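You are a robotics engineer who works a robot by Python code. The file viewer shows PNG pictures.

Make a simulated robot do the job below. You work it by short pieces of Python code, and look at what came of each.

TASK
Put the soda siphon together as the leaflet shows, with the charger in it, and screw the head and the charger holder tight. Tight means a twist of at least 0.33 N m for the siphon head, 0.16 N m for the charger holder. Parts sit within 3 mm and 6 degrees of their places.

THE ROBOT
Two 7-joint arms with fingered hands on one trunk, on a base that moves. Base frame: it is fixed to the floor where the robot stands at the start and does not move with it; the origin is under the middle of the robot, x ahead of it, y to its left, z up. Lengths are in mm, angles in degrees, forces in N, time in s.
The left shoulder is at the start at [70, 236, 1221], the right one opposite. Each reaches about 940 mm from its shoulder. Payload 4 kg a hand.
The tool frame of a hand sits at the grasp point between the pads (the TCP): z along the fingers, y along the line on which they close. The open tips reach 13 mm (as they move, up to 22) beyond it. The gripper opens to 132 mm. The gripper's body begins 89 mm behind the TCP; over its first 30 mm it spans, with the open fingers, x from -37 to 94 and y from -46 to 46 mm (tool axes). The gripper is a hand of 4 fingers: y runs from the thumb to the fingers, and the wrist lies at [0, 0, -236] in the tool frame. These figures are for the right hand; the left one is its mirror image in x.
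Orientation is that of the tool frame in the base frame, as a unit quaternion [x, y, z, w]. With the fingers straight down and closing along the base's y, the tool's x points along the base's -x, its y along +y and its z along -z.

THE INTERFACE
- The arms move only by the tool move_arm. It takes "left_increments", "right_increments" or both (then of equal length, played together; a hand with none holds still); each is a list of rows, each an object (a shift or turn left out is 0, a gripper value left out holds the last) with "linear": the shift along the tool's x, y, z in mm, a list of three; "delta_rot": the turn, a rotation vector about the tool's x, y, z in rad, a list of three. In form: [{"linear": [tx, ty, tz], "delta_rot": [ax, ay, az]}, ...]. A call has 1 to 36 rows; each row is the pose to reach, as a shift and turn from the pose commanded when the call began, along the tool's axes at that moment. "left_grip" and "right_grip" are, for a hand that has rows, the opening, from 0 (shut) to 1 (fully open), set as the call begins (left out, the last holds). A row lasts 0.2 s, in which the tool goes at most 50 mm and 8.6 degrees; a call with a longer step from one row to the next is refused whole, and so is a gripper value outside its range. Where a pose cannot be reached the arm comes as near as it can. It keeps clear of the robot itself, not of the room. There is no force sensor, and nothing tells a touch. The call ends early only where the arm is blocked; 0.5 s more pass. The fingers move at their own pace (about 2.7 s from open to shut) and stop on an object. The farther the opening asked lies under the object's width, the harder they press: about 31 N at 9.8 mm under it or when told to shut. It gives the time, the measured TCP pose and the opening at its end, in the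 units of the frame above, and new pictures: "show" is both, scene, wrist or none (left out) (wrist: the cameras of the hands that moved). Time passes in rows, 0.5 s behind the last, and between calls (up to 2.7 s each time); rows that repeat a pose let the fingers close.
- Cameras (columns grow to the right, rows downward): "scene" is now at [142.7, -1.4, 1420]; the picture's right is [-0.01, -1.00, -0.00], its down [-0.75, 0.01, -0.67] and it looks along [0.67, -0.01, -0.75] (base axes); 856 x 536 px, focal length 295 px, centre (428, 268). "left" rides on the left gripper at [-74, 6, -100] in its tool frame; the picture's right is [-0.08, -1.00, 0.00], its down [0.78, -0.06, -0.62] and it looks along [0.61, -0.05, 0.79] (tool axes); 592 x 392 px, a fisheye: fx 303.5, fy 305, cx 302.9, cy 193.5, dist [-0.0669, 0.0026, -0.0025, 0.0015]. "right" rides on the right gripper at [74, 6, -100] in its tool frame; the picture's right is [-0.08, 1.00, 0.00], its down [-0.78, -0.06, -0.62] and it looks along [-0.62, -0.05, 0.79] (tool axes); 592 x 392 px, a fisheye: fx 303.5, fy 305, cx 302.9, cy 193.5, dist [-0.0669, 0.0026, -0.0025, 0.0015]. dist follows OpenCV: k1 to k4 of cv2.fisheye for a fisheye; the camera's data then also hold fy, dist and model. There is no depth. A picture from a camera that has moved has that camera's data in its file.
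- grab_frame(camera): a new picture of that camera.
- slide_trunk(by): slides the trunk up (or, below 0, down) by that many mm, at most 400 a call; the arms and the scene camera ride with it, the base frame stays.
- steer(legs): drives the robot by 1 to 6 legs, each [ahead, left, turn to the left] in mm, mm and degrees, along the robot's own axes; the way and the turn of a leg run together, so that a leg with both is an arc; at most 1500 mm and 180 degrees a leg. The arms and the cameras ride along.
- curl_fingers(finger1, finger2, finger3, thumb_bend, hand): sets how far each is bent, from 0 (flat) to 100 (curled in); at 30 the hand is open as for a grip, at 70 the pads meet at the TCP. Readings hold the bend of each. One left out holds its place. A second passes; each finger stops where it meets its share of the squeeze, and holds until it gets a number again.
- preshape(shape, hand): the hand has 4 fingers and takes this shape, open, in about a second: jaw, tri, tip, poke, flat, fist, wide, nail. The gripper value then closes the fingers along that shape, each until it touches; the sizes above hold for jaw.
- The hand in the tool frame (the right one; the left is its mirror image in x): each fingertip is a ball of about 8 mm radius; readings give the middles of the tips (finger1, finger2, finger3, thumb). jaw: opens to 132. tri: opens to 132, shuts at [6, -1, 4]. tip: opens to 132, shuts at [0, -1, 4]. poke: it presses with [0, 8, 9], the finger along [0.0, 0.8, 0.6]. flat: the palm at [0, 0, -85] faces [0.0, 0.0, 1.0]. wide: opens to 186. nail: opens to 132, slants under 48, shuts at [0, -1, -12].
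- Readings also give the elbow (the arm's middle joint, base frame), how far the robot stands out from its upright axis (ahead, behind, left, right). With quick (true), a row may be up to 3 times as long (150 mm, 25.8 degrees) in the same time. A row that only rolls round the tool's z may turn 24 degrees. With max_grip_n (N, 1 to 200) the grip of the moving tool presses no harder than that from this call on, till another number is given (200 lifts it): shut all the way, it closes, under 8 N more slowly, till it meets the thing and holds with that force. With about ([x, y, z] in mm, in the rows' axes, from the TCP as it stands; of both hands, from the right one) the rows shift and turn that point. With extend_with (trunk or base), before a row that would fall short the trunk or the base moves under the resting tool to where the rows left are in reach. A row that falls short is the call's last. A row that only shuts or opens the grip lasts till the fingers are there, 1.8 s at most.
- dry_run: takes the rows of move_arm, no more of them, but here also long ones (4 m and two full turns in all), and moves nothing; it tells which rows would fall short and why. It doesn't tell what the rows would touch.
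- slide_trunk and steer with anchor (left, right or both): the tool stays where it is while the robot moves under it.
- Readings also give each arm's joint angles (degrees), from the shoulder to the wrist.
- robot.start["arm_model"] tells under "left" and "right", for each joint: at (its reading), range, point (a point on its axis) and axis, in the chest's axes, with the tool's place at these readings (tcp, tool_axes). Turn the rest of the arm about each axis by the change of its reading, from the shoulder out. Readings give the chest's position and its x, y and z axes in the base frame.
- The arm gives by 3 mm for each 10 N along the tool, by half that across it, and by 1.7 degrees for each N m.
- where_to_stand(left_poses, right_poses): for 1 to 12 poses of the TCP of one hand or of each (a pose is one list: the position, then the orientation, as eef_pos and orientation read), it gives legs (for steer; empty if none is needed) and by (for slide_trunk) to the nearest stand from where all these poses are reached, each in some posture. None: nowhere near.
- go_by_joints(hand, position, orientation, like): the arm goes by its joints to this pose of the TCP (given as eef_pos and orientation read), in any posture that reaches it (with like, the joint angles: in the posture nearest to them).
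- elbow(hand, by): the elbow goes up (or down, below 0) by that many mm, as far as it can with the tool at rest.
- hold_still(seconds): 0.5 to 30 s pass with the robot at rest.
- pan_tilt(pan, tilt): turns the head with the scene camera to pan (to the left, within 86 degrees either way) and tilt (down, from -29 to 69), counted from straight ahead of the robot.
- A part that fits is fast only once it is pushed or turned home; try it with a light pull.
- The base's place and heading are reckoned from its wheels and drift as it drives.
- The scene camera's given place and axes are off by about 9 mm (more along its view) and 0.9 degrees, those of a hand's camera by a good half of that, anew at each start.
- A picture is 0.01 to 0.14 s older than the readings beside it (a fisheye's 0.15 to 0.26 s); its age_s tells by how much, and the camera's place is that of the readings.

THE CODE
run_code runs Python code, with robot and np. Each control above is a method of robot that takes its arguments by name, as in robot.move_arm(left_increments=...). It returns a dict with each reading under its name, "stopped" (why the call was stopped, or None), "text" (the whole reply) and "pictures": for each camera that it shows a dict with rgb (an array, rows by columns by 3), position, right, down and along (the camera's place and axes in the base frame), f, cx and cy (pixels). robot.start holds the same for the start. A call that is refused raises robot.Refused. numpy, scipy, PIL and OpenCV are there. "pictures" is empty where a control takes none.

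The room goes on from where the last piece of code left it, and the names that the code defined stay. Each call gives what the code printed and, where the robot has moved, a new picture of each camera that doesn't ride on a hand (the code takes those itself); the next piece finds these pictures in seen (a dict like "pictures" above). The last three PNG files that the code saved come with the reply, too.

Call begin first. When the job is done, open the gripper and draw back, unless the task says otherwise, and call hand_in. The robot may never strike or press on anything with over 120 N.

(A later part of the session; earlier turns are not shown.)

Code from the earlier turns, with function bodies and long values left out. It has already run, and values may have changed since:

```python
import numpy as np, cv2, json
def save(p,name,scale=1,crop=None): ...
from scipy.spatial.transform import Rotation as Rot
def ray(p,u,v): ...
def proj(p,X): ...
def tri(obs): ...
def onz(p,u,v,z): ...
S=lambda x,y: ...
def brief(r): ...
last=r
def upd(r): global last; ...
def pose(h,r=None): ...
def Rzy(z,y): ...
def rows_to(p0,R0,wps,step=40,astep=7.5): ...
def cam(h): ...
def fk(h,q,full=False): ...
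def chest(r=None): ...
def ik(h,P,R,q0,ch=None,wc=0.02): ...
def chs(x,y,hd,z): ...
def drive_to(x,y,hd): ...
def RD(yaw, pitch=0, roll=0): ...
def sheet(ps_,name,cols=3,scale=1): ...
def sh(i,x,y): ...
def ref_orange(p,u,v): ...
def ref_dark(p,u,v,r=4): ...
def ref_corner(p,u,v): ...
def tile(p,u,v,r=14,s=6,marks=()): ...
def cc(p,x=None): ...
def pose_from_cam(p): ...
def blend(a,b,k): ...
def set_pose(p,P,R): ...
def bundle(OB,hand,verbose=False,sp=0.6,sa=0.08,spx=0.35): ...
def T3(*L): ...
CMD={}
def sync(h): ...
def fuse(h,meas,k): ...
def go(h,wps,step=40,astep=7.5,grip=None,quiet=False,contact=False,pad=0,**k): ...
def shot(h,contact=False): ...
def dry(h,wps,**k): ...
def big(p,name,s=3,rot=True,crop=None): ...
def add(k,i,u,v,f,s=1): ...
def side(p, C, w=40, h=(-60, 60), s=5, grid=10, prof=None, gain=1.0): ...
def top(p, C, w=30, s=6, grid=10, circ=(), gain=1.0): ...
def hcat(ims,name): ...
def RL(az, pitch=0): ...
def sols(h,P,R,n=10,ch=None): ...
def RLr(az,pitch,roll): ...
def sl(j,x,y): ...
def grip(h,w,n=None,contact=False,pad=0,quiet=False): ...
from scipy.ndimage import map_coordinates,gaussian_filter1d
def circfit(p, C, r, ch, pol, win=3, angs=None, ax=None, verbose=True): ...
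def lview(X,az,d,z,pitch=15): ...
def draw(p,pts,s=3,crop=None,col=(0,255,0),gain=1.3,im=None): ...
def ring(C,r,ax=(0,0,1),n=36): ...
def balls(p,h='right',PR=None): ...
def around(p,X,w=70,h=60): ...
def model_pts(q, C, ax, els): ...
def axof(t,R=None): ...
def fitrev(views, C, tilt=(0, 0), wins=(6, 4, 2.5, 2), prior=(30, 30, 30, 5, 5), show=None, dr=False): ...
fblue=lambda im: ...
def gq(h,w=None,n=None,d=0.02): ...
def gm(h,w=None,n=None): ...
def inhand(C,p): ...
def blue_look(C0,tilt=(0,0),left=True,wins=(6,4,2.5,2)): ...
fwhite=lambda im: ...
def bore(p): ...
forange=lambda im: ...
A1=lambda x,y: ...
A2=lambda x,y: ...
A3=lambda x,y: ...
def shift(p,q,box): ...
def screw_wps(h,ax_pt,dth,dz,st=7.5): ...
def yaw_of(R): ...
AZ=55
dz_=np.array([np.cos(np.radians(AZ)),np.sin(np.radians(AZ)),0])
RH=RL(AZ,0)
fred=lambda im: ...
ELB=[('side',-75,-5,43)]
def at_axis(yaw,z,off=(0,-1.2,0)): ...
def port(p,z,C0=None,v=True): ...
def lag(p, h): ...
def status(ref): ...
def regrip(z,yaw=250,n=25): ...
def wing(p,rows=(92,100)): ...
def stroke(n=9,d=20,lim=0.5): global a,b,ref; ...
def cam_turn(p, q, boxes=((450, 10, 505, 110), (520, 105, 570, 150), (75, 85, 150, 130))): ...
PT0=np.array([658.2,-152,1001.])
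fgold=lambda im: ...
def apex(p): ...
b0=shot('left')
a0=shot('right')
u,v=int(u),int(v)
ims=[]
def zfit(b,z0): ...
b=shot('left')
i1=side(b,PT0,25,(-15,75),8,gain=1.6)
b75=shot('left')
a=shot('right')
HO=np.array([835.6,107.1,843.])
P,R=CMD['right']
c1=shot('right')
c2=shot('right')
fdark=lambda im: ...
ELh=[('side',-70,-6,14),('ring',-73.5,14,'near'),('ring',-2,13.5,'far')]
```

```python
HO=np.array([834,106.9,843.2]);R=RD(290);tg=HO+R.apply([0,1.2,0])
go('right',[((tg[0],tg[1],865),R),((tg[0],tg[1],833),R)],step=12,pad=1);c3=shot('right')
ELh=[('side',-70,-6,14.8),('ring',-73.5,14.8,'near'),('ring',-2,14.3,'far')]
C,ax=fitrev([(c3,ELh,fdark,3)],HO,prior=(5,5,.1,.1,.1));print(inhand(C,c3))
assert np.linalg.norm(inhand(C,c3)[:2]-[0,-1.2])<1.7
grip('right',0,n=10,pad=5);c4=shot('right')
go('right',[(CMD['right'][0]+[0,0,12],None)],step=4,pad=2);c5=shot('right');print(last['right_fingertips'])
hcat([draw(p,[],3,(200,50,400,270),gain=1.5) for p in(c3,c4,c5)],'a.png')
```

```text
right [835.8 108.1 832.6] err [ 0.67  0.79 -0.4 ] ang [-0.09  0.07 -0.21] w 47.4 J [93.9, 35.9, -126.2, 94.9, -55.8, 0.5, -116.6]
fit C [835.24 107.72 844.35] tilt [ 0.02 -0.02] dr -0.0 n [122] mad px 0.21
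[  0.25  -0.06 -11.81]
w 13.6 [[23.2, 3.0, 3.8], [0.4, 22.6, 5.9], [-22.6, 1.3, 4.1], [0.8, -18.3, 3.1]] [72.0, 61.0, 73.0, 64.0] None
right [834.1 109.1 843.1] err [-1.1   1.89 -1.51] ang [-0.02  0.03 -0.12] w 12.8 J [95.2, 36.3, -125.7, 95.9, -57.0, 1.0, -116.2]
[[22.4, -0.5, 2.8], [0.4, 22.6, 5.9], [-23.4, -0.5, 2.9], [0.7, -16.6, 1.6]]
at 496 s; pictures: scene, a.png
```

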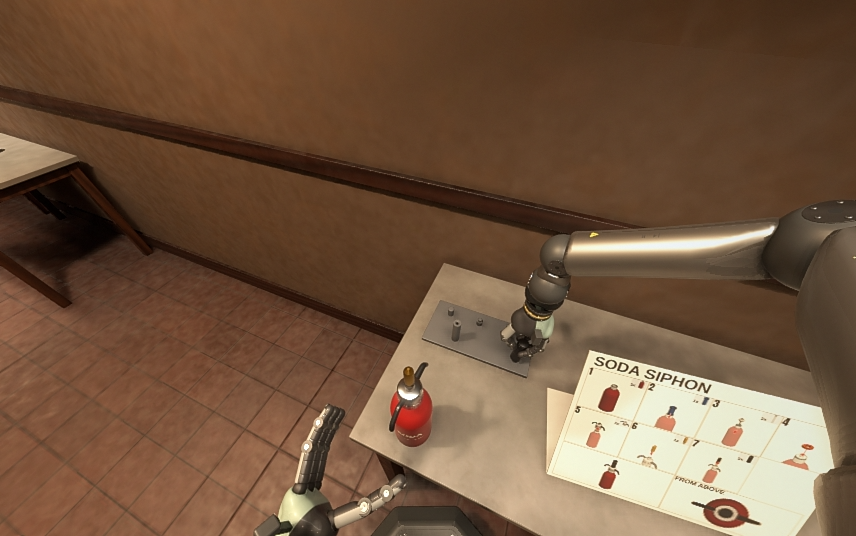

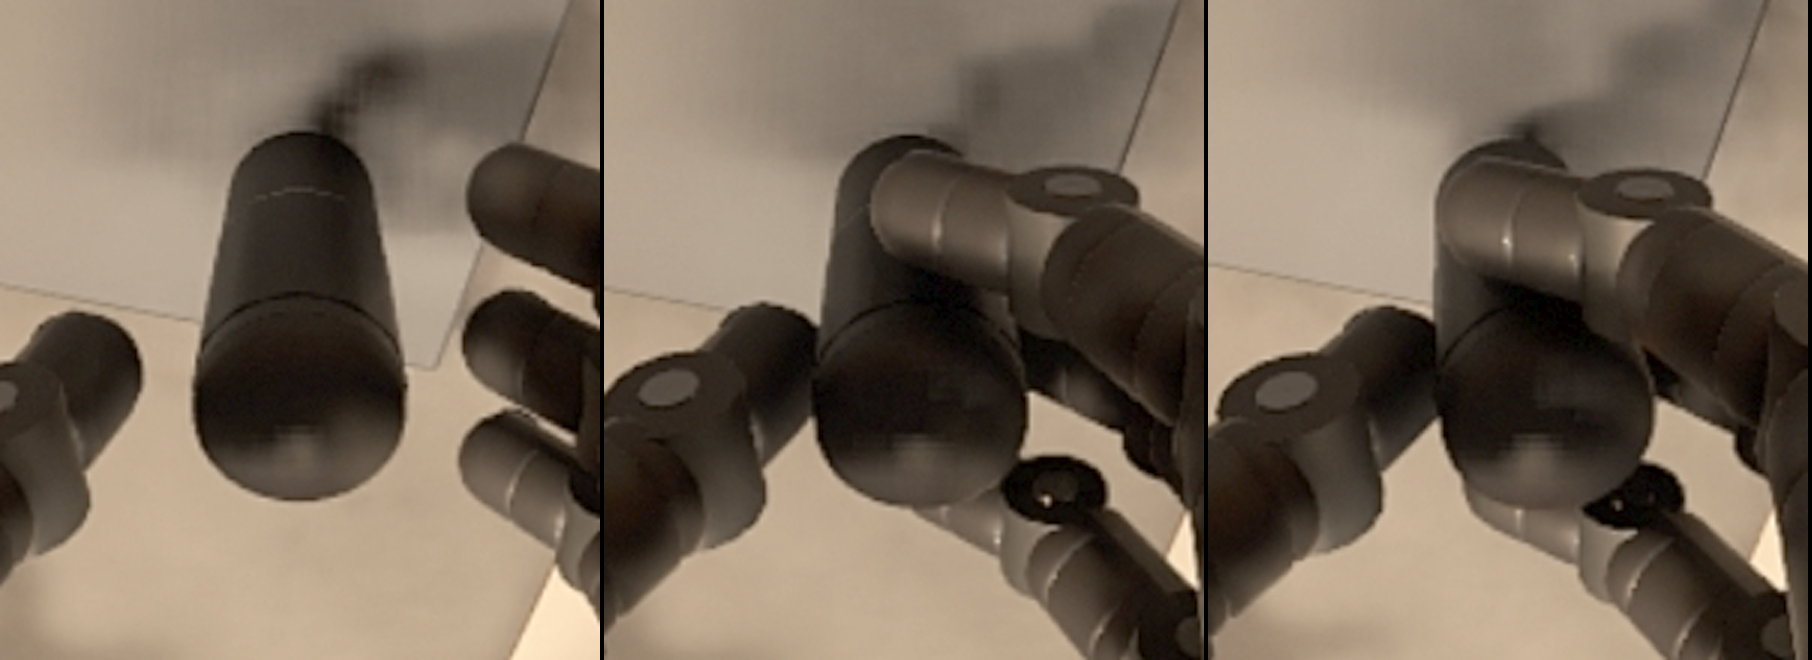

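```python
ELh2=[('side',-70,-20,14.8,(1,)),('side',-70,-20,14.8,(-1,)),('ring',-73.5,14.8,'near'),('ring',-2,14.3,'far')]
for i in range(3):
    upd(robot.hold_still(seconds=1.5));c6=shot('right');print(last['right_fingertips'],last['right_width'],shift(c5,c6,(275,170,355,225)),shift(c5,c6,(272,92,310,125)))
C,ax=fitrev([(c6,ELh2,fdark,3)],c6['P']+R.apply([0,4,-12]),(5,2),prior=(5,5,3,5,5),show='a.png');print(inhand(C,c6),c6['Rh'].inv().apply(ax))
```

```text
[[22.4, -0.5, 2.8], [0.4, 22.6, 5.9], [-23.4, -0.5, 2.9], [0.7, -16.6, 1.6]] 12.8 [0. 0. 1.] [ 0.  -0.2  1. ]
[[22.4, -0.5, 2.8], [-0.4, 22.2, 5.3], [-23.4, -0.5, 2.9], [0.0, -18.2, 2.8]] 12.1 [-4.6  -0.8   0.95] [ 2.2  -0.8   0.99]
[[22.4, -0.5, 2.8], [-0.4, 22.2, 5.3], [-23.4, -0.5, 2.9], [0.0, -18.2, 2.8]] 12.1 [-4.6  -0.8   0.95] [ 2.   -0.6   0.99]
fit C [837.22 111.82 860.92] tilt [1.43 1.89] dr 0.0 n [70] mad px 0.33
[  3.09   4.23 -17.08] [ 0.02  0.03 -1.  ]
at 500 s; pictures: scene, a.png
```

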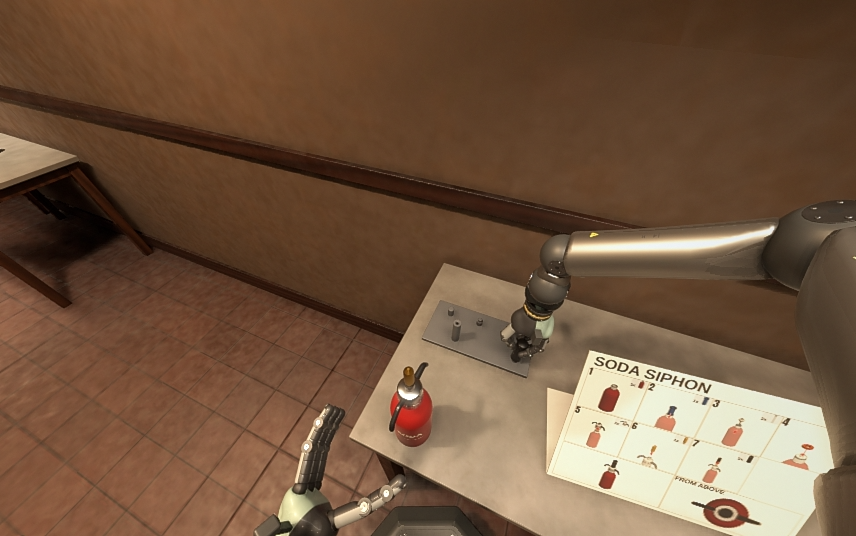

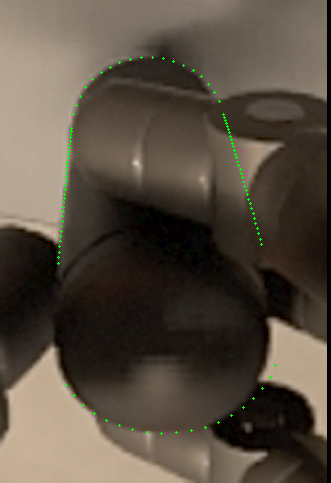

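```python
P,R=CMD['right']
go('right',[(P+[0,0,45],R,8),(P+[-15,0,120],R,25)],pad=1);c7=shot('right');print(last['right_fingertips'],shift(c6,c7,(275,170,355,225)))
PH=np.array([659,-152,1055.])
go('left',[lview(PH,75,235,1085,15)],pad=1)
go('right',[((780,70,1090),R),((740,0,1150),R),((657,-153,1150),R),((657,-153,1128),R,8)],step=25,pad=2)
a=shot('right');b75=shot('left');print(last['right_fingertips'],shift(c6,a,(275,170,355,225)))
wp=[lview(PH,az,235,1085,15) for az in(75,60,45,30,15,5)]
go('left',wp[1:],pad=1);b5=shot('left')
hcat([side(b75,PH,35,(-65,85),6,gain=1.8),side(b5,PH,35,(-65,85),6,gain=1.8),draw(a,[],3,(200,20,400,270),gain=1.5)],'a.png')
```

```text
right [818.8 107.3 965.1] err [-0.65  0.05  1.02] ang [ 0.08  0.1  -0.07] w 12.1 J [107.0, 38.2, -120.5, 102.9, -67.6, 8.6, -111.9]
[[22.4, -0.5, 2.8], [-0.4, 22.2, 5.3], [-23.4, -0.5, 2.9], [-0.3, -18.7, 3.0]] [0.   0.   0.99]
left [ 634.  -270.2 1039.3] err [ 0.07 -1.46 -0.1 ] ang [-0.02  0.23  0.08] w 131.2 J [-23.4, 64.5, -72.3, 133.4, 49.5, 36.4, 102.6]
right [ 658.  -153.4 1127.5] err [ 1.  -0.4 -0.5] ang [ 0.01  0.   -0.07] w 12.1 J [126.9, 8.0, -100.4, 119.2, -66.5, 29.1, -60.7]
[[22.4, -0.5, 2.8], [-0.4, 22.2, 5.3], [-23.4, -0.5, 2.9], [-0.3, -18.7, 3.0]] [-0.2   0.2   0.42]
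left [ 540.  -170.1 1039. ] err [-0.72 -1.73 -0.4 ] ang [ 0.17 -0.04 -0.07] w 131.2 J [46.3, 59.6, -78.9, 91.6, -27.7, 82.3, 122.8]
at 514 s; pictures: scene, a.png
```

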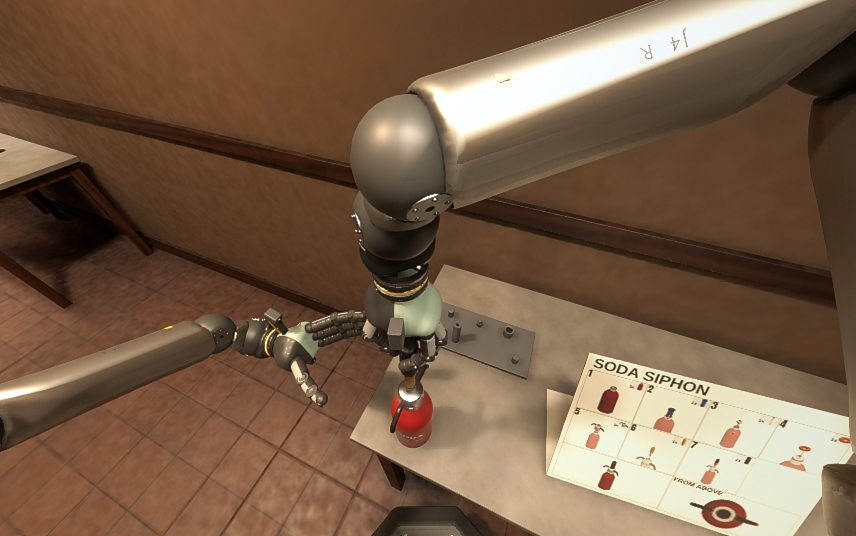

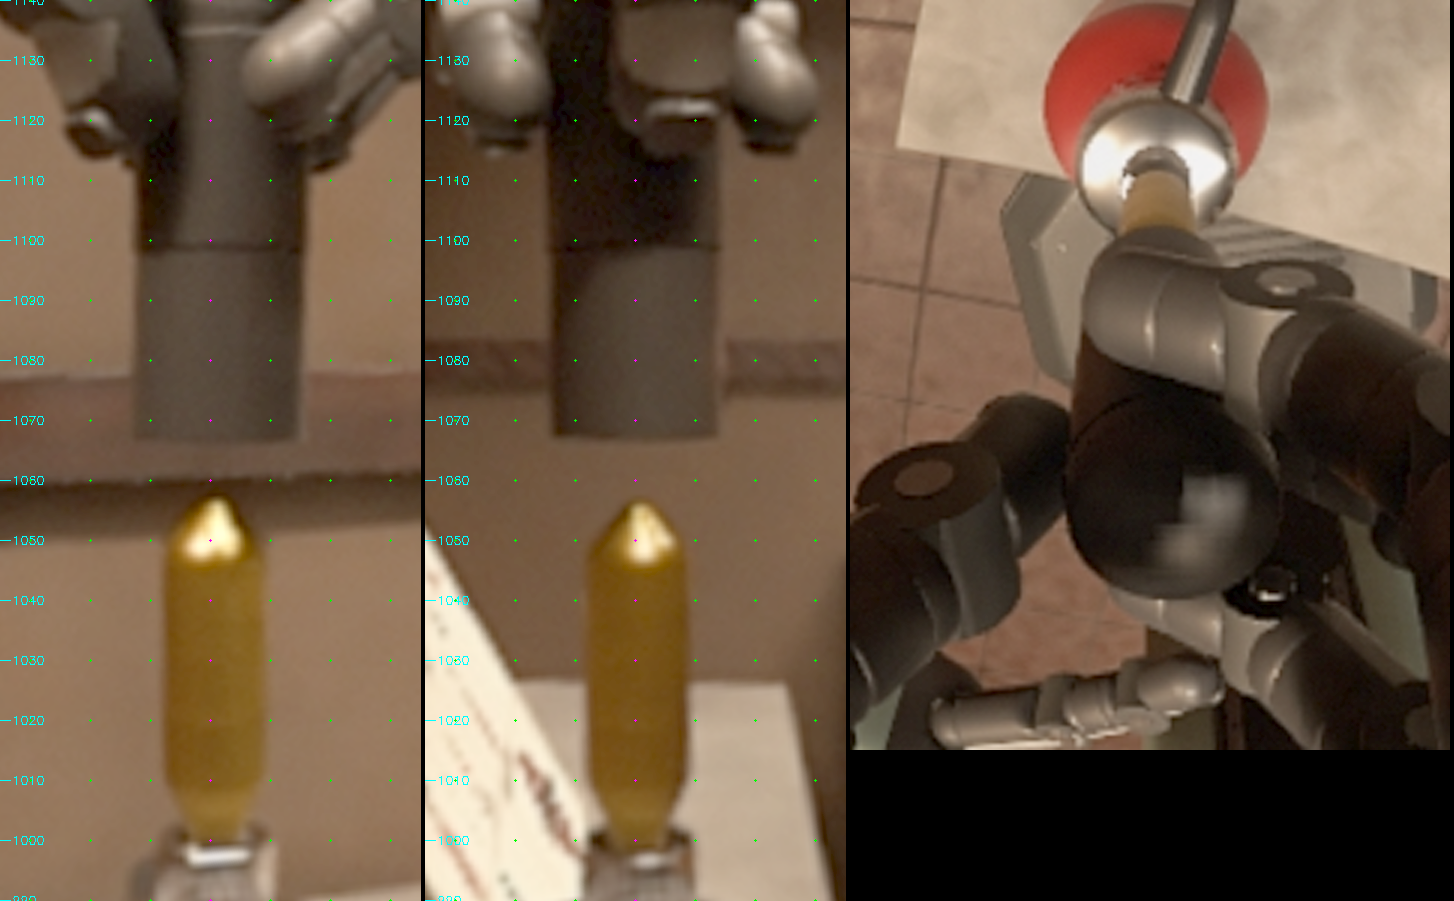

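```python
P,R=CMD['right'];piv=P+[2,0.5,-61];t=np.array([1.41,1.03,0]);Q=Rot.from_rotvec(np.radians(np.cross(t,[0,0,1])))
print(Q.apply(axof(t[:2])))
P2=piv+Q.apply(P-piv)+[-0.36,-0.36,0]
go('left',[lview(PH,5,235,1035,15)],pad=1)
go('right',[(P2,Q*R),(P2+[0,0,-24],Q*R)],step=4,pad=1);b=shot('left');i1=side(b,PH,25,(-70,50),6,gain=1.8);a=shot('right');print(last['right_fingertips'])
go('right',[(P2+[0,0,-61],Q*R)],step=5,pad=1);b5=shot('left');a=shot('right');print(last['right_fingertips'])
wp=[lview(PH,az,235,1035,15) for az in(5,15,30,45,60,75)]
go('left',wp[1:],pad=1);b75=shot('left')
hcat([i1,side(b75,PH,25,(-80,20),8,gain=1.8),side(b5,PH,25,(-80,20),8,gain=1.8)],'a.png')
```

```text
[-0. -0.  1.]
left [ 542.2 -170.   989.4] err [ 1.48 -1.63 -0.  ] ang [ 0.15 -0.13  0.09] w 131.2 J [48.5, 54.7, -87.7, 83.4, -26.9, 85.6, 116.5]
right [ 656.6 -154.6 1102. ] err [ 1.29 -0.12 -1.77] ang [-0.08 -0.23  0.03] w 12.1 J [125.0, 4.9, -102.1, 118.8, -66.6, 26.7, -59.5]
[[22.4, -0.5, 2.8], [-0.4, 22.2, 5.3], [-23.4, -0.5, 2.9], [-0.3, -18.7, 3.0]]
right [ 655.6 -155.  1066. ] err [ 0.29 -0.52 -0.77] ang [-0.08 -0.23  0.1 ] w 12.1 J [121.8, 3.2, -105.6, 119.1, -64.2, 21.8, -58.7]
[[22.4, -0.5, 2.8], [-0.4, 22.2, 5.3], [-23.4, -0.5, 2.9], [-0.3, -18.7, 3.0]]
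left [ 632.6 -270.7  991.8] err [-1.33 -1.96  2.4 ] ang [-0.23  0.01 -0.24] w 131.2 J [-32.3, 57.5, -58.6, 124.7, 41.9, 40.1, 105.0]
at 521 s; pictures: scene, a.png
```

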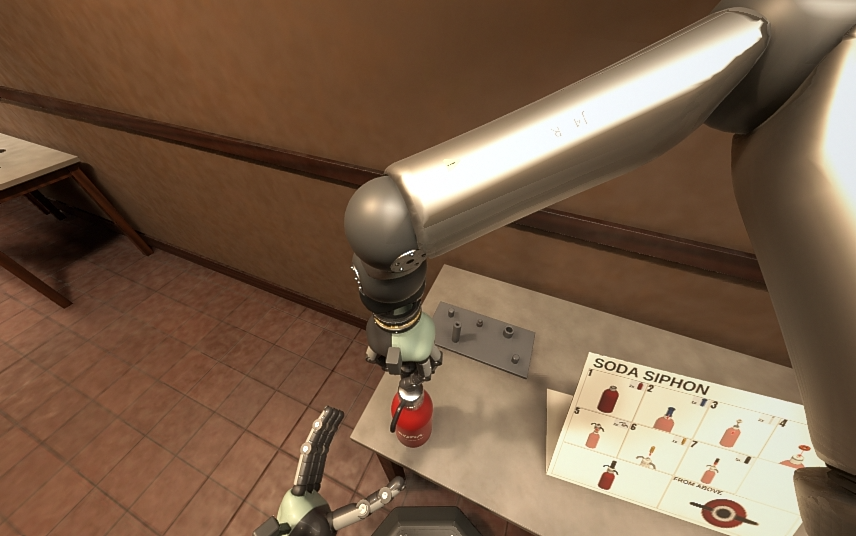

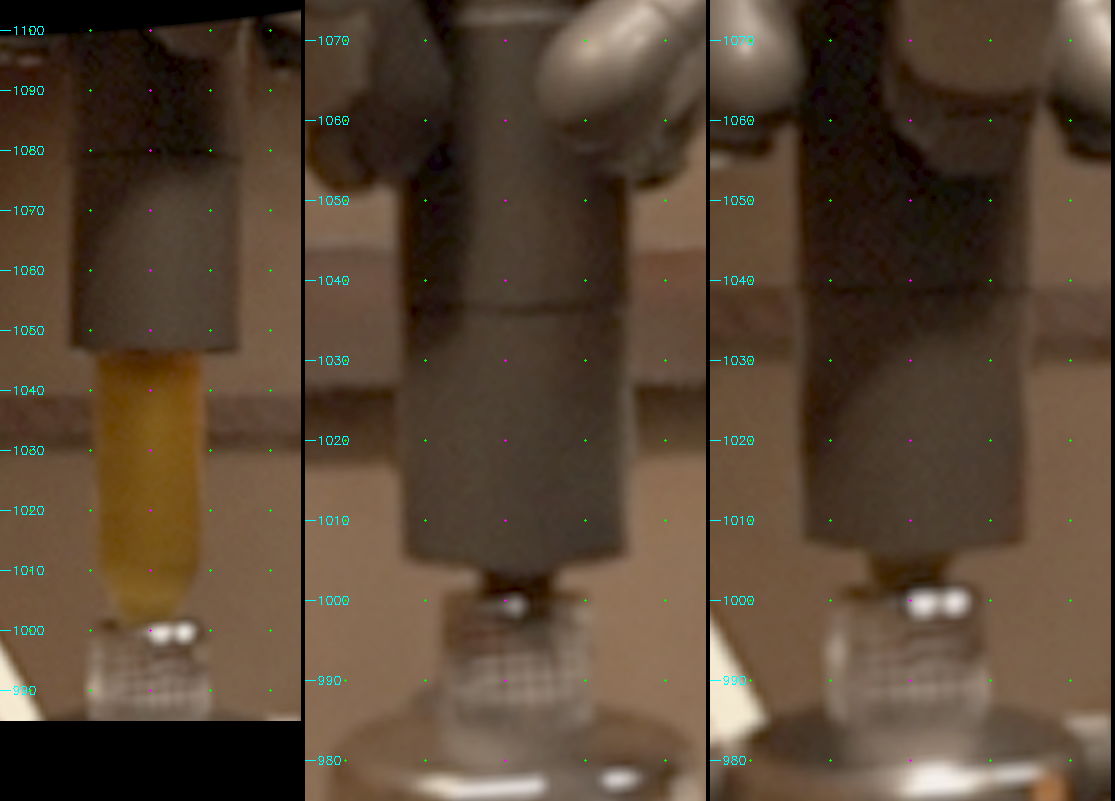

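```python
P,R=CMD['right'];P=P+[0.35,0.85,0];go('right',[(P,R)],pad=1,quiet=True)
def hbot(b):
    # height of the holder's lower edge at its two sides, from the side view
    im=side(b,[659,-152,1000],25,(-20,25),8,grid=1000).astype(float).sum(2);out=[]
    for x0,x1 in((108,124),(292,308)):
        g=gaussian_filter1d(im[:,x0:x1].mean(1),5,order=1);k=np.argmax(g[20:300])+20;out.append(1025-k/8)
    return np.round(out,1)
b0=shot('left');print(hbot(b0));ims=[]
for dz in(-5,-8,-10,-12,-14):
    go('right',[(P+[0,0,dz],R)],step=2,pad=2,contact=True,quiet=True);b=shot('left');a=shot('right',True);hb=hbot(b)
    print(dz,a['P'],CMD['right'][0],hb,last['right_fingertips'][1::2]);ims.append(side(b,PH,22,(-80,20),7,gain=1.8))
    if hb.mean()-hbot(b0).mean()>dz+1.8: break
hcat(ims,'a.png')
```

```text
[1004.9 1005.2]
-5 [ 654.82 -153.91 1062.03] [ 655.64 -153.83 1061.55] [1000.5 1001. ] [[-0.4, 22.2, 5.3], [-0.3, -18.7, 3.0]]
-8 [ 656.23 -152.9  1058.85] [ 655.64 -153.83 1058.55] [997.2 997.6] [[-0.4, 22.2, 5.3], [-0.3, -18.7, 3.0]]
-10 [ 655.73 -154.37 1056.9 ] [ 655.64 -153.83 1056.55] [995.8 995.6] [[-0.4, 22.2, 5.3], [-0.3, -18.7, 3.0]]
-12 [ 655.27 -153.51 1055.76] [ 655.64 -153.83 1054.55] [993.5 993.5] [[-0.4, 22.2, 5.3], [-0.3, -18.7, 3.0]]
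-14 [ 655.37 -153.63 1055.01] [ 655.64 -153.83 1052.55] [993.1 993.5] [[-0.4, 22.2, 5.3], [-0.3, -18.7, 3.0]]
at 526 s; pictures: scene, a.png
```

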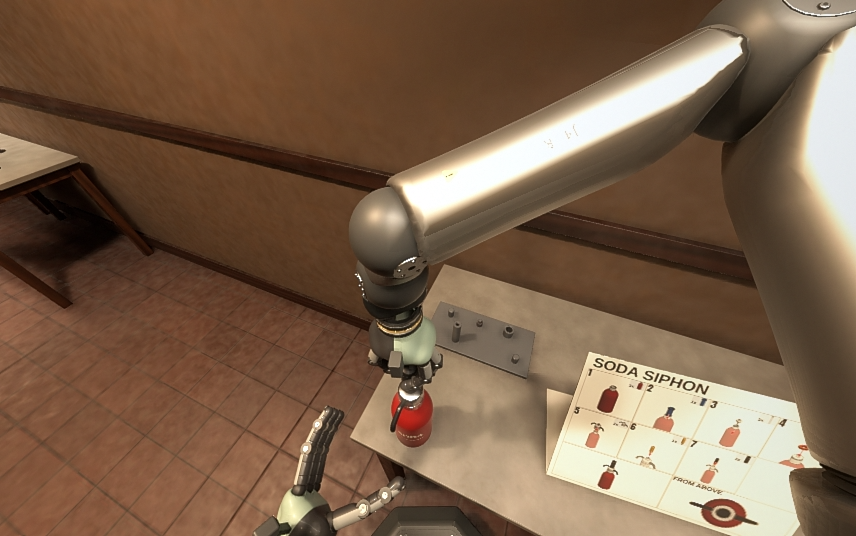

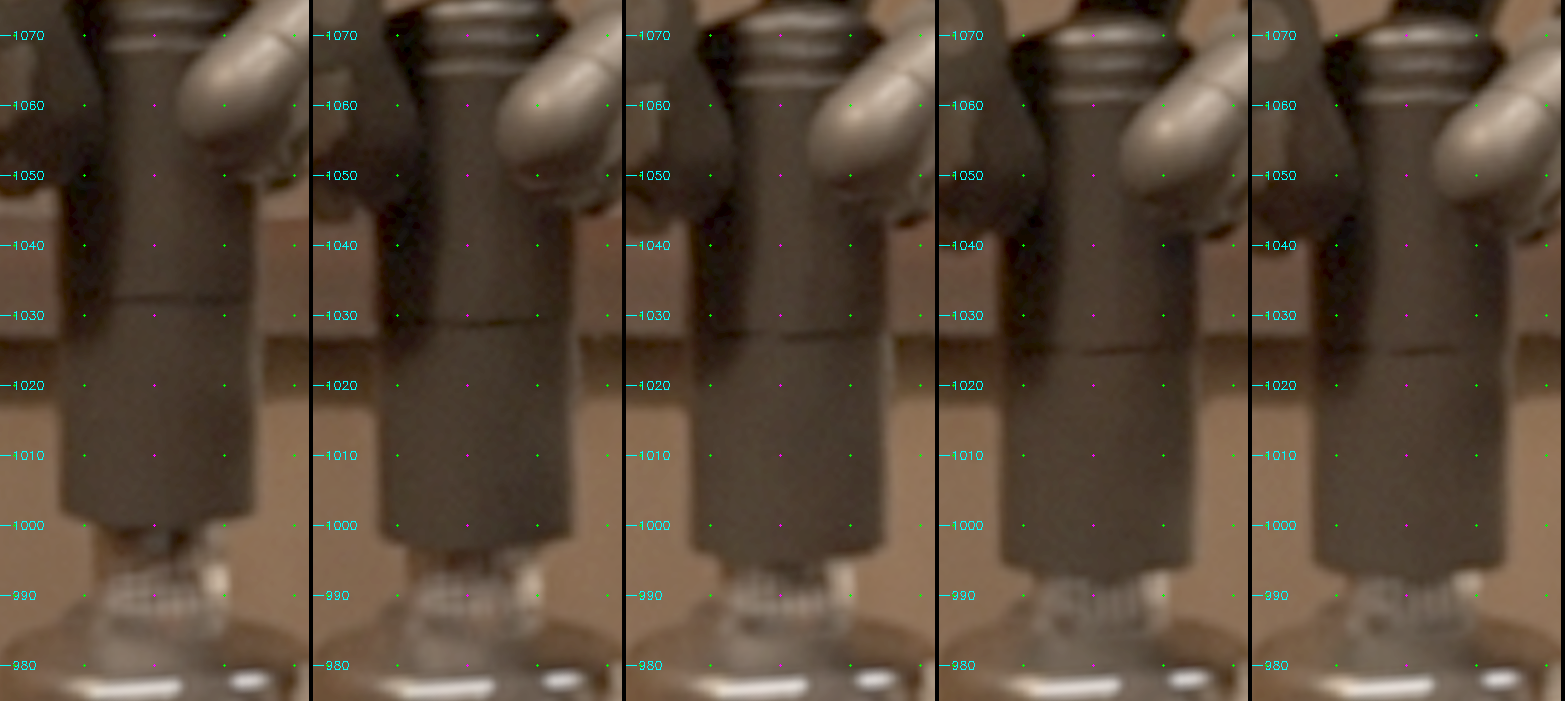

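```python
AXP=np.array([657.6,-152.3,0.])
go('right',[(CMD['right'][0]+[0,0,0.6],None)],contact=True,quiet=True)
b0=shot('left');ims=[side(b0,PH,50,(-260,25),3,gain=1.6)]
for i in range(3):
    go('right',screw_wps('right',AXP,-30,-0.2,6),astep=8,pad=1,contact=True,quiet=True);b=shot('left');a=shot('right',True)
    print(round(yaw_of(CMD['right'][1])),a['P']-CMD['right'][0],round(lag(a,'right'),2),hbot(b),last['right_fingertips'][1::2]);ims.append(side(b,PH,50,(-260,25),3,gain=1.6))
ims.append(side(b,PH,22,(-80,20),8,gain=1.8));hcat(ims,'a.png')
```

```text
260 [-0.03  0.3   1.44] -0.12 [993.2 993.5] [[-0.4, 22.2, 5.3], [-0.3, -18.7, 3.0]]
230 [0.07 0.64 1.42] -0.03 [993.1 993.4] [[-0.4, 22.2, 5.3], [-0.3, -18.7, 3.0]]
200 [-0.32 -0.4   1.15] -0.01 [993.4 993.5] [[-0.4, 22.2, 5.3], [-0.3, -18.7, 3.0]]
at 531 s; pictures: scene, a.png
```

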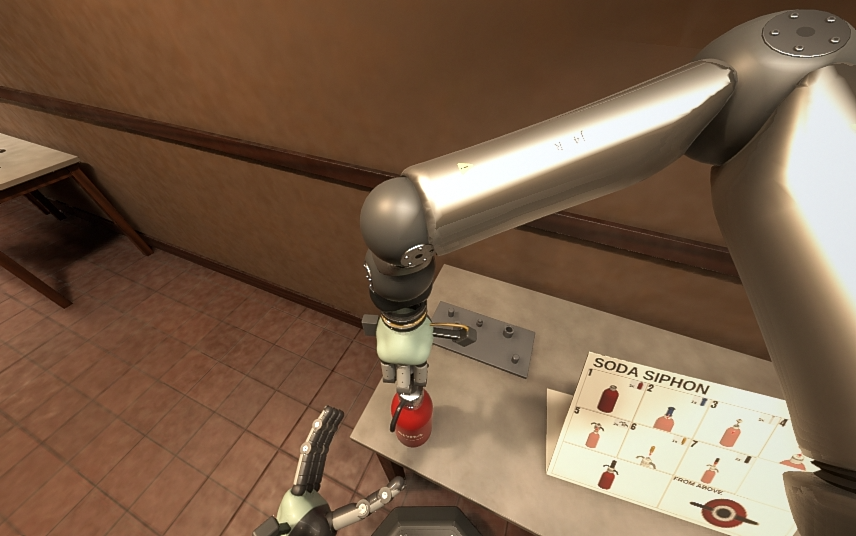

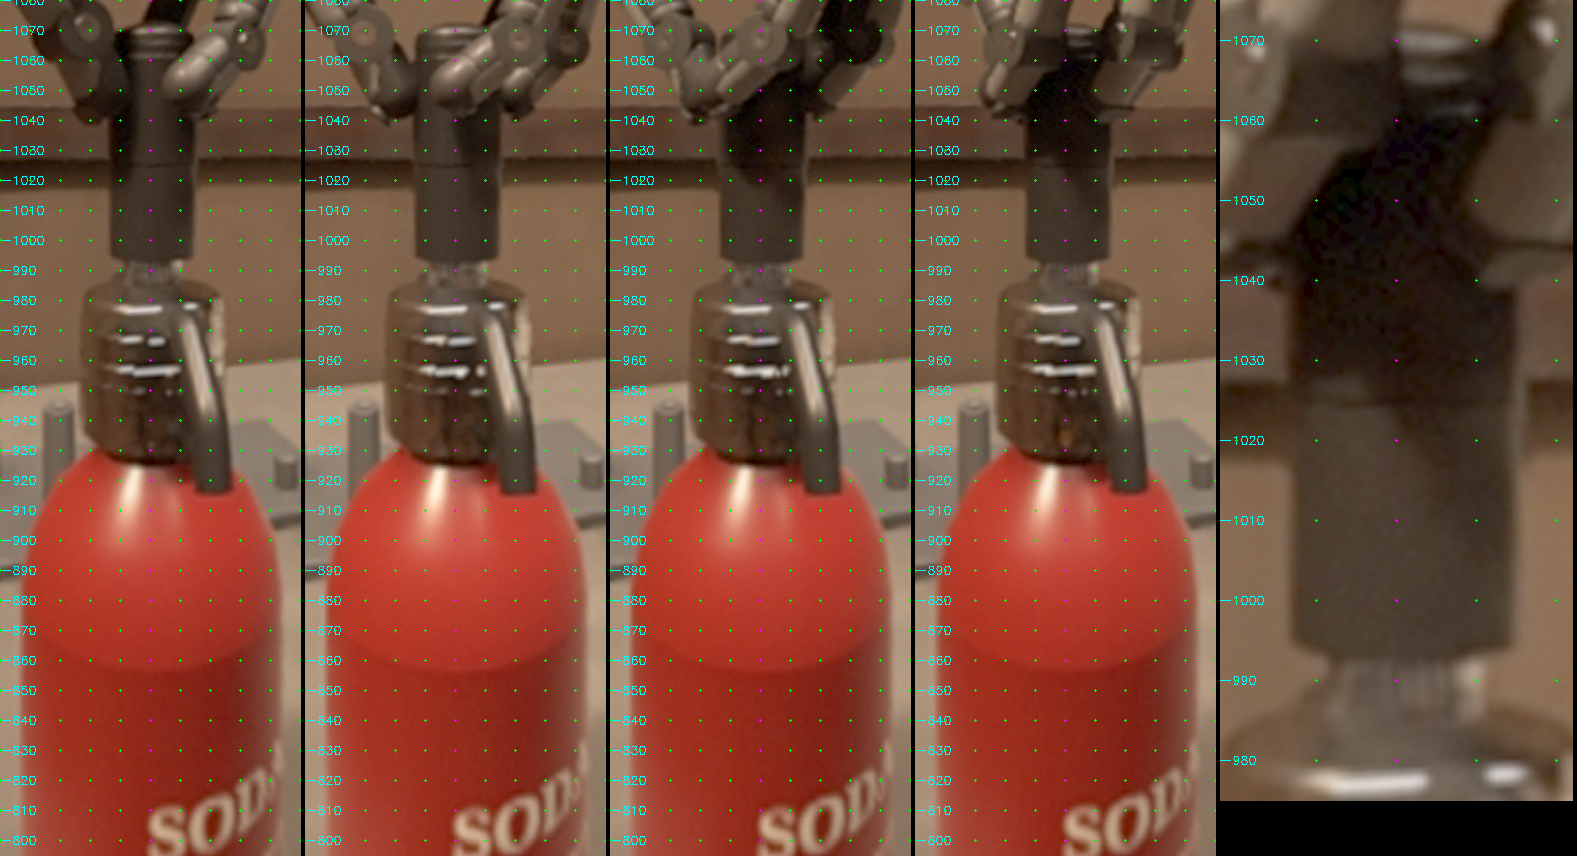

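```python
u,v=proj(cc(b0),[660,-152,993.5]);u,v=int(round(u)),int(round(v));BH=[(u-24,v-10,u-12,v+5),(u+12,v-10,u+24,v+5)]
u,v=proj(cc(b0),[660,-152,940]);u,v=int(round(u)),int(round(v));BLV=(u+8,v-15,u+45,v+45)
def hstat(b): print('   edge',[shift(b0,b,bx) for bx in BH],'lever',shift(b0,b,BLV))
hstat(b)
for i in range(4):
    go('right',screw_wps('right',AXP,-32,-0.15,6),astep=8,pad=1,contact=True,quiet=True);b=shot('left');a=shot('right',True)
    print(round(yaw_of(CMD['right'][1])),a['P']-CMD['right'][0],round(lag(a,'right'),2),last['right_joint angles'][6],last['right_fingertips'][1::2]);hstat(b)
    if abs(shift(b0,b,BLV)[0])>3: break
hcat([side(b0,PH,22,(-80,20),8,gain=1.8),side(b,PH,22,(-80,20),8,gain=1.8),draw(a,[],3,(200,20,400,270),gain=1.5)],'a.png')
```

```text
edge [array([0.2, 0.4, 1. ]), array([0.4, 0.6, 1. ])] lever [0.2 0.  1. ]
168 [0.37 0.54 2.13] 0.34 58.6 [[-0.4, 22.2, 5.3], [0.9, -18.0, 2.6]]
   edge [array([-0.4 ,  1.  ,  0.99]), array([-0.4 ,  1.  ,  0.99])] lever [-0.6   0.2   0.99]
136 [0.76 1.04 0.71] 0.12 91.6 [[-0.3, 23.1, 4.8], [0.9, -18.0, 2.6]]
   edge [array([-1.  ,  1.2 ,  0.99]), array([-0.6,  1.2,  1. ])] lever [-1.2   0.4   0.99]
104 [0.93 0.73 1.26] 0.07 124.7 [[-0.3, 23.1, 4.8], [0.9, -18.0, 2.6]]
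   edge [array([-1.2 ,  0.8 ,  0.99]), array([-1.  ,  1.  ,  0.99])] lever [-1.4  -0.4   0.99]
72 [0.68 0.52 1.11] 0.05 157.7 [[-0.3, 23.1, 4.8], [0.7, -18.2, 3.9]]
   edge [array([-1.4 ,  1.4 ,  0.99]), array([-1.  ,  1.4 ,  0.99])] lever [-1.8   0.    0.99]
at 537 s; pictures: scene, a.png
```

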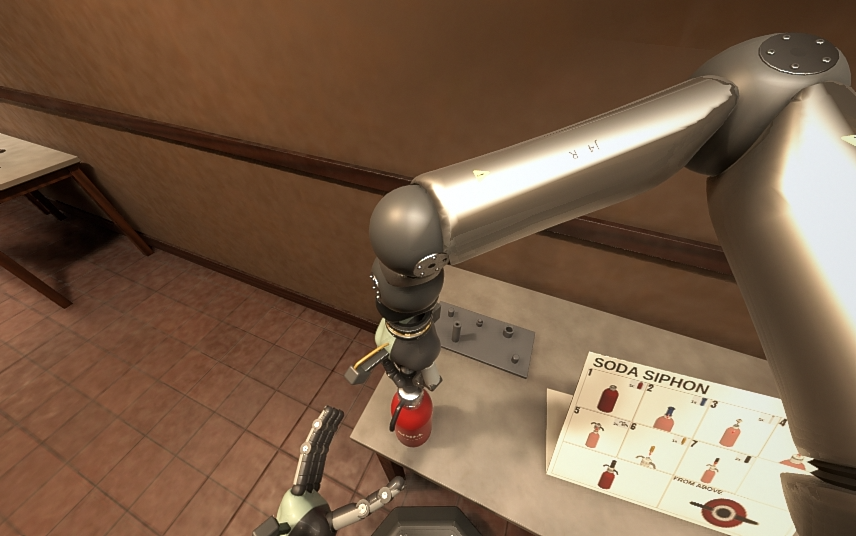

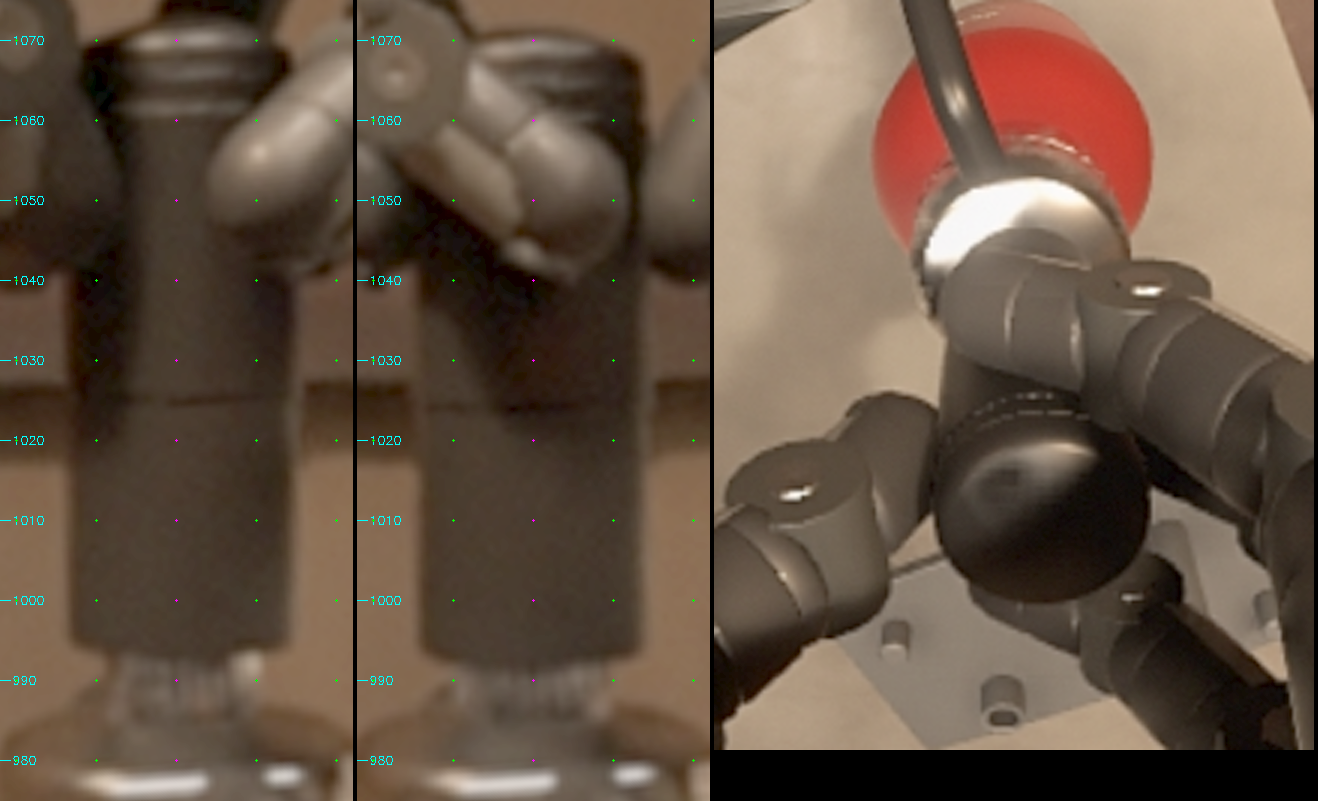

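```python
P,R=CMD['right'];go('right',[(P+[0,0,1.2],R)],contact=True,quiet=True)
grip('right',56,pad=3);bfree=shot('left');hstat(bfree)
BX=np.array([659,-152,0.])
go('left',[(BX-dz_*135+[0,0,930],RL(AZ+5,8)),(BX-dz_*125+[0,0,900],RL(AZ,5)),(BX-dz_*100+[0,0,838],RH),(BX-dz_*45+[0,0,838],RH,15)],pad=1)
b=shot('left');C,ax=fitrev([(b,ELB,fred,2)],BX+[0,0,875],prior=(6,6,.01,.01,.01));ih=inhand(C,b);print(ih)
assert abs(ih[1])<5 and 44<ih[2]<58
P,R=CMD['left'];go('left',[(P+R.apply([0,ih[1]+0.8,ih[2]-8.5]),R)],step=12,pad=1)
a0=shot('right');grip('left',100,pad=2);grip('left',0,n=25,pad=6);bb1=shot('left',True);a1=shot('right');print(shift(a0,a1,(265,150,350,230)))
hcat([draw(bb1,[],1.5),draw(a1,[],1.5)],'a.png')
```

```text
w 56.8 [[23.4, 36.2, 5.2], [0.0, 37.4, 4.7], [-22.7, 36.3, 5.1], [0.7, -38.3, 4.5]] [53.0, 52.0, 53.0, 53.0] None
   edge [array([-0.8 ,  1.2 ,  0.98]), array([-0.2 ,  1.4 ,  0.99])] lever [-1.2   0.2   0.99]
left [ 631.9 -189.2  838.8] err [-1.29 -0.34  0.8 ] ang [0.29 0.15 0.09] w 131.2 J [-7.8, 51.8, -60.1, 101.4, 13.4, 35.4, 113.4]
fit C [ 659.47 -151.91  875.  ] tilt [0. 0.] dr -0.0 n [89] mad px 0.18
[-36.76  -0.41  45.77]
left [ 653.1 -157.8  838.1] err [-0.96  0.43 -0.03] ang [0.25 0.04 0.11] w 131.2 J [-4.8, 47.4, -60.5, 100.3, 10.9, 31.8, 112.4]
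w 98.6 [[-22.8, 57.7, 5.2], [0.3, 58.2, 5.2], [23.5, 57.8, 5.3], [0.5, -58.9, 4.6]] [40.0, 40.0, 40.0, 40.0] None
w 77.0 [[-23.1, 47.0, 4.8], [-0.1, 47.4, 4.9], [22.4, 46.6, 5.3], [0.3, -48.9, 3.7]] [47.0, 47.0, 47.0, 47.0] None
[-0.4  0.2  1. ]
at 549 s; pictures: scene, a.png
```

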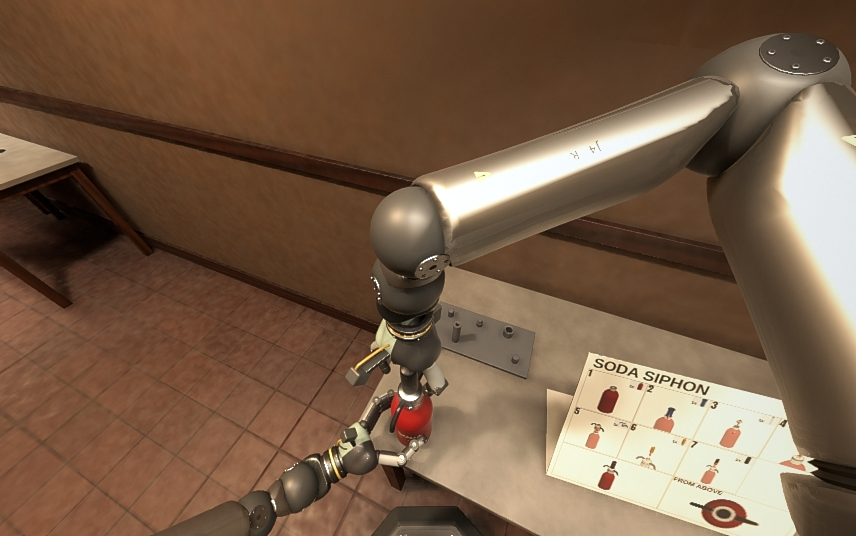

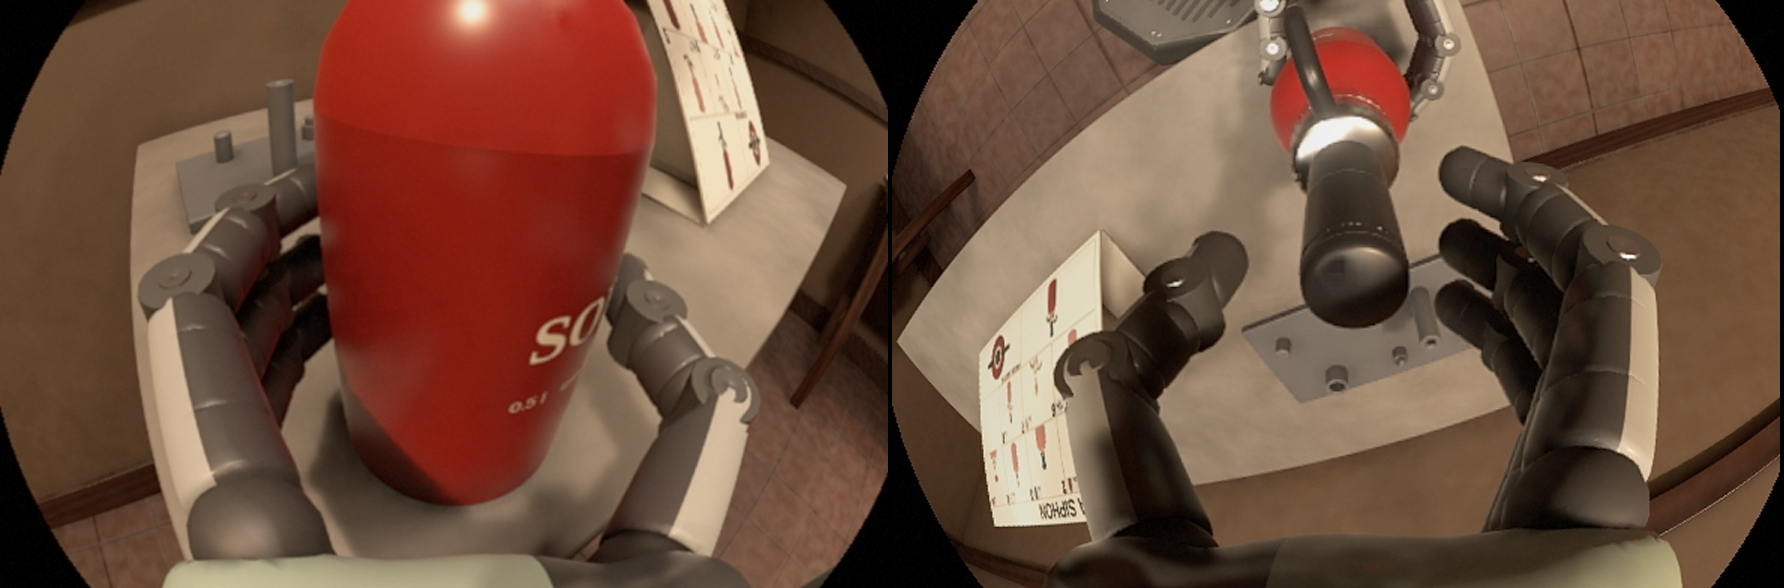

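```python
OFF=(0,0.5,0);ELt=[('side',-55,-8,14.8),('ring',-2.5,14.3,'far')];vs=[]
for y in(90,180,270,360):
    go('right',[at_axis(y,1054,OFF)],pad=1,quiet=True);p=shot('right');vs.append((p,ELt,fdark,3))
    C,ax=fitrev([vs[-1]],[AXP[0],AXP[1],1068],prior=(4,4,.01,.01,.01));print('  ',y,inhand(C,p),last['right_joint angles'])
C,ax=fitrev(vs,[AXP[0],AXP[1],1068],prior=(4,4,4,1,1),show='a.png')
```

```text
fit C [ 657.69 -153.   1068.  ] tilt [-0.  0.] dr 0.0 n [81] mad px 0.5
   90 [  1.     0.46 -13.93] [114.1, 6.2, -101.1, 119.7, -71.0, 16.4, 139.1]
fit C [ 657.7  -152.39 1068.  ] tilt [-0. -0.] dr 0.0 n [79] mad px 0.4
   180 [  0.25   1.19 -14.7 ] [120.6, 4.7, -107.6, 120.2, -61.8, 19.1, 50.4]
fit C [ 658.19 -152.78 1068.  ] tilt [-0.  0.] dr 0.0 n [66] mad px 0.37
   270 [ -0.94   0.88 -13.86] [128.4, 2.2, -114.4, 121.2, -51.3, 21.8, -36.8]
fit C [ 658.16 -153.36 1068.  ] tilt [0. 0.] dr 0.0 n [81] mad px 0.43
   360 [ -0.29  -0.41 -13.89] [135.7, -1.6, -121.2, 122.1, -39.9, 23.7, -123.5]
fit C [ 657.93 -152.22 1068.4 ] tilt [0.02 1.52] dr 0.0 n [81, 73, 65, 81] mad px 0.67
at 558 s; pictures: scene, a.png
```

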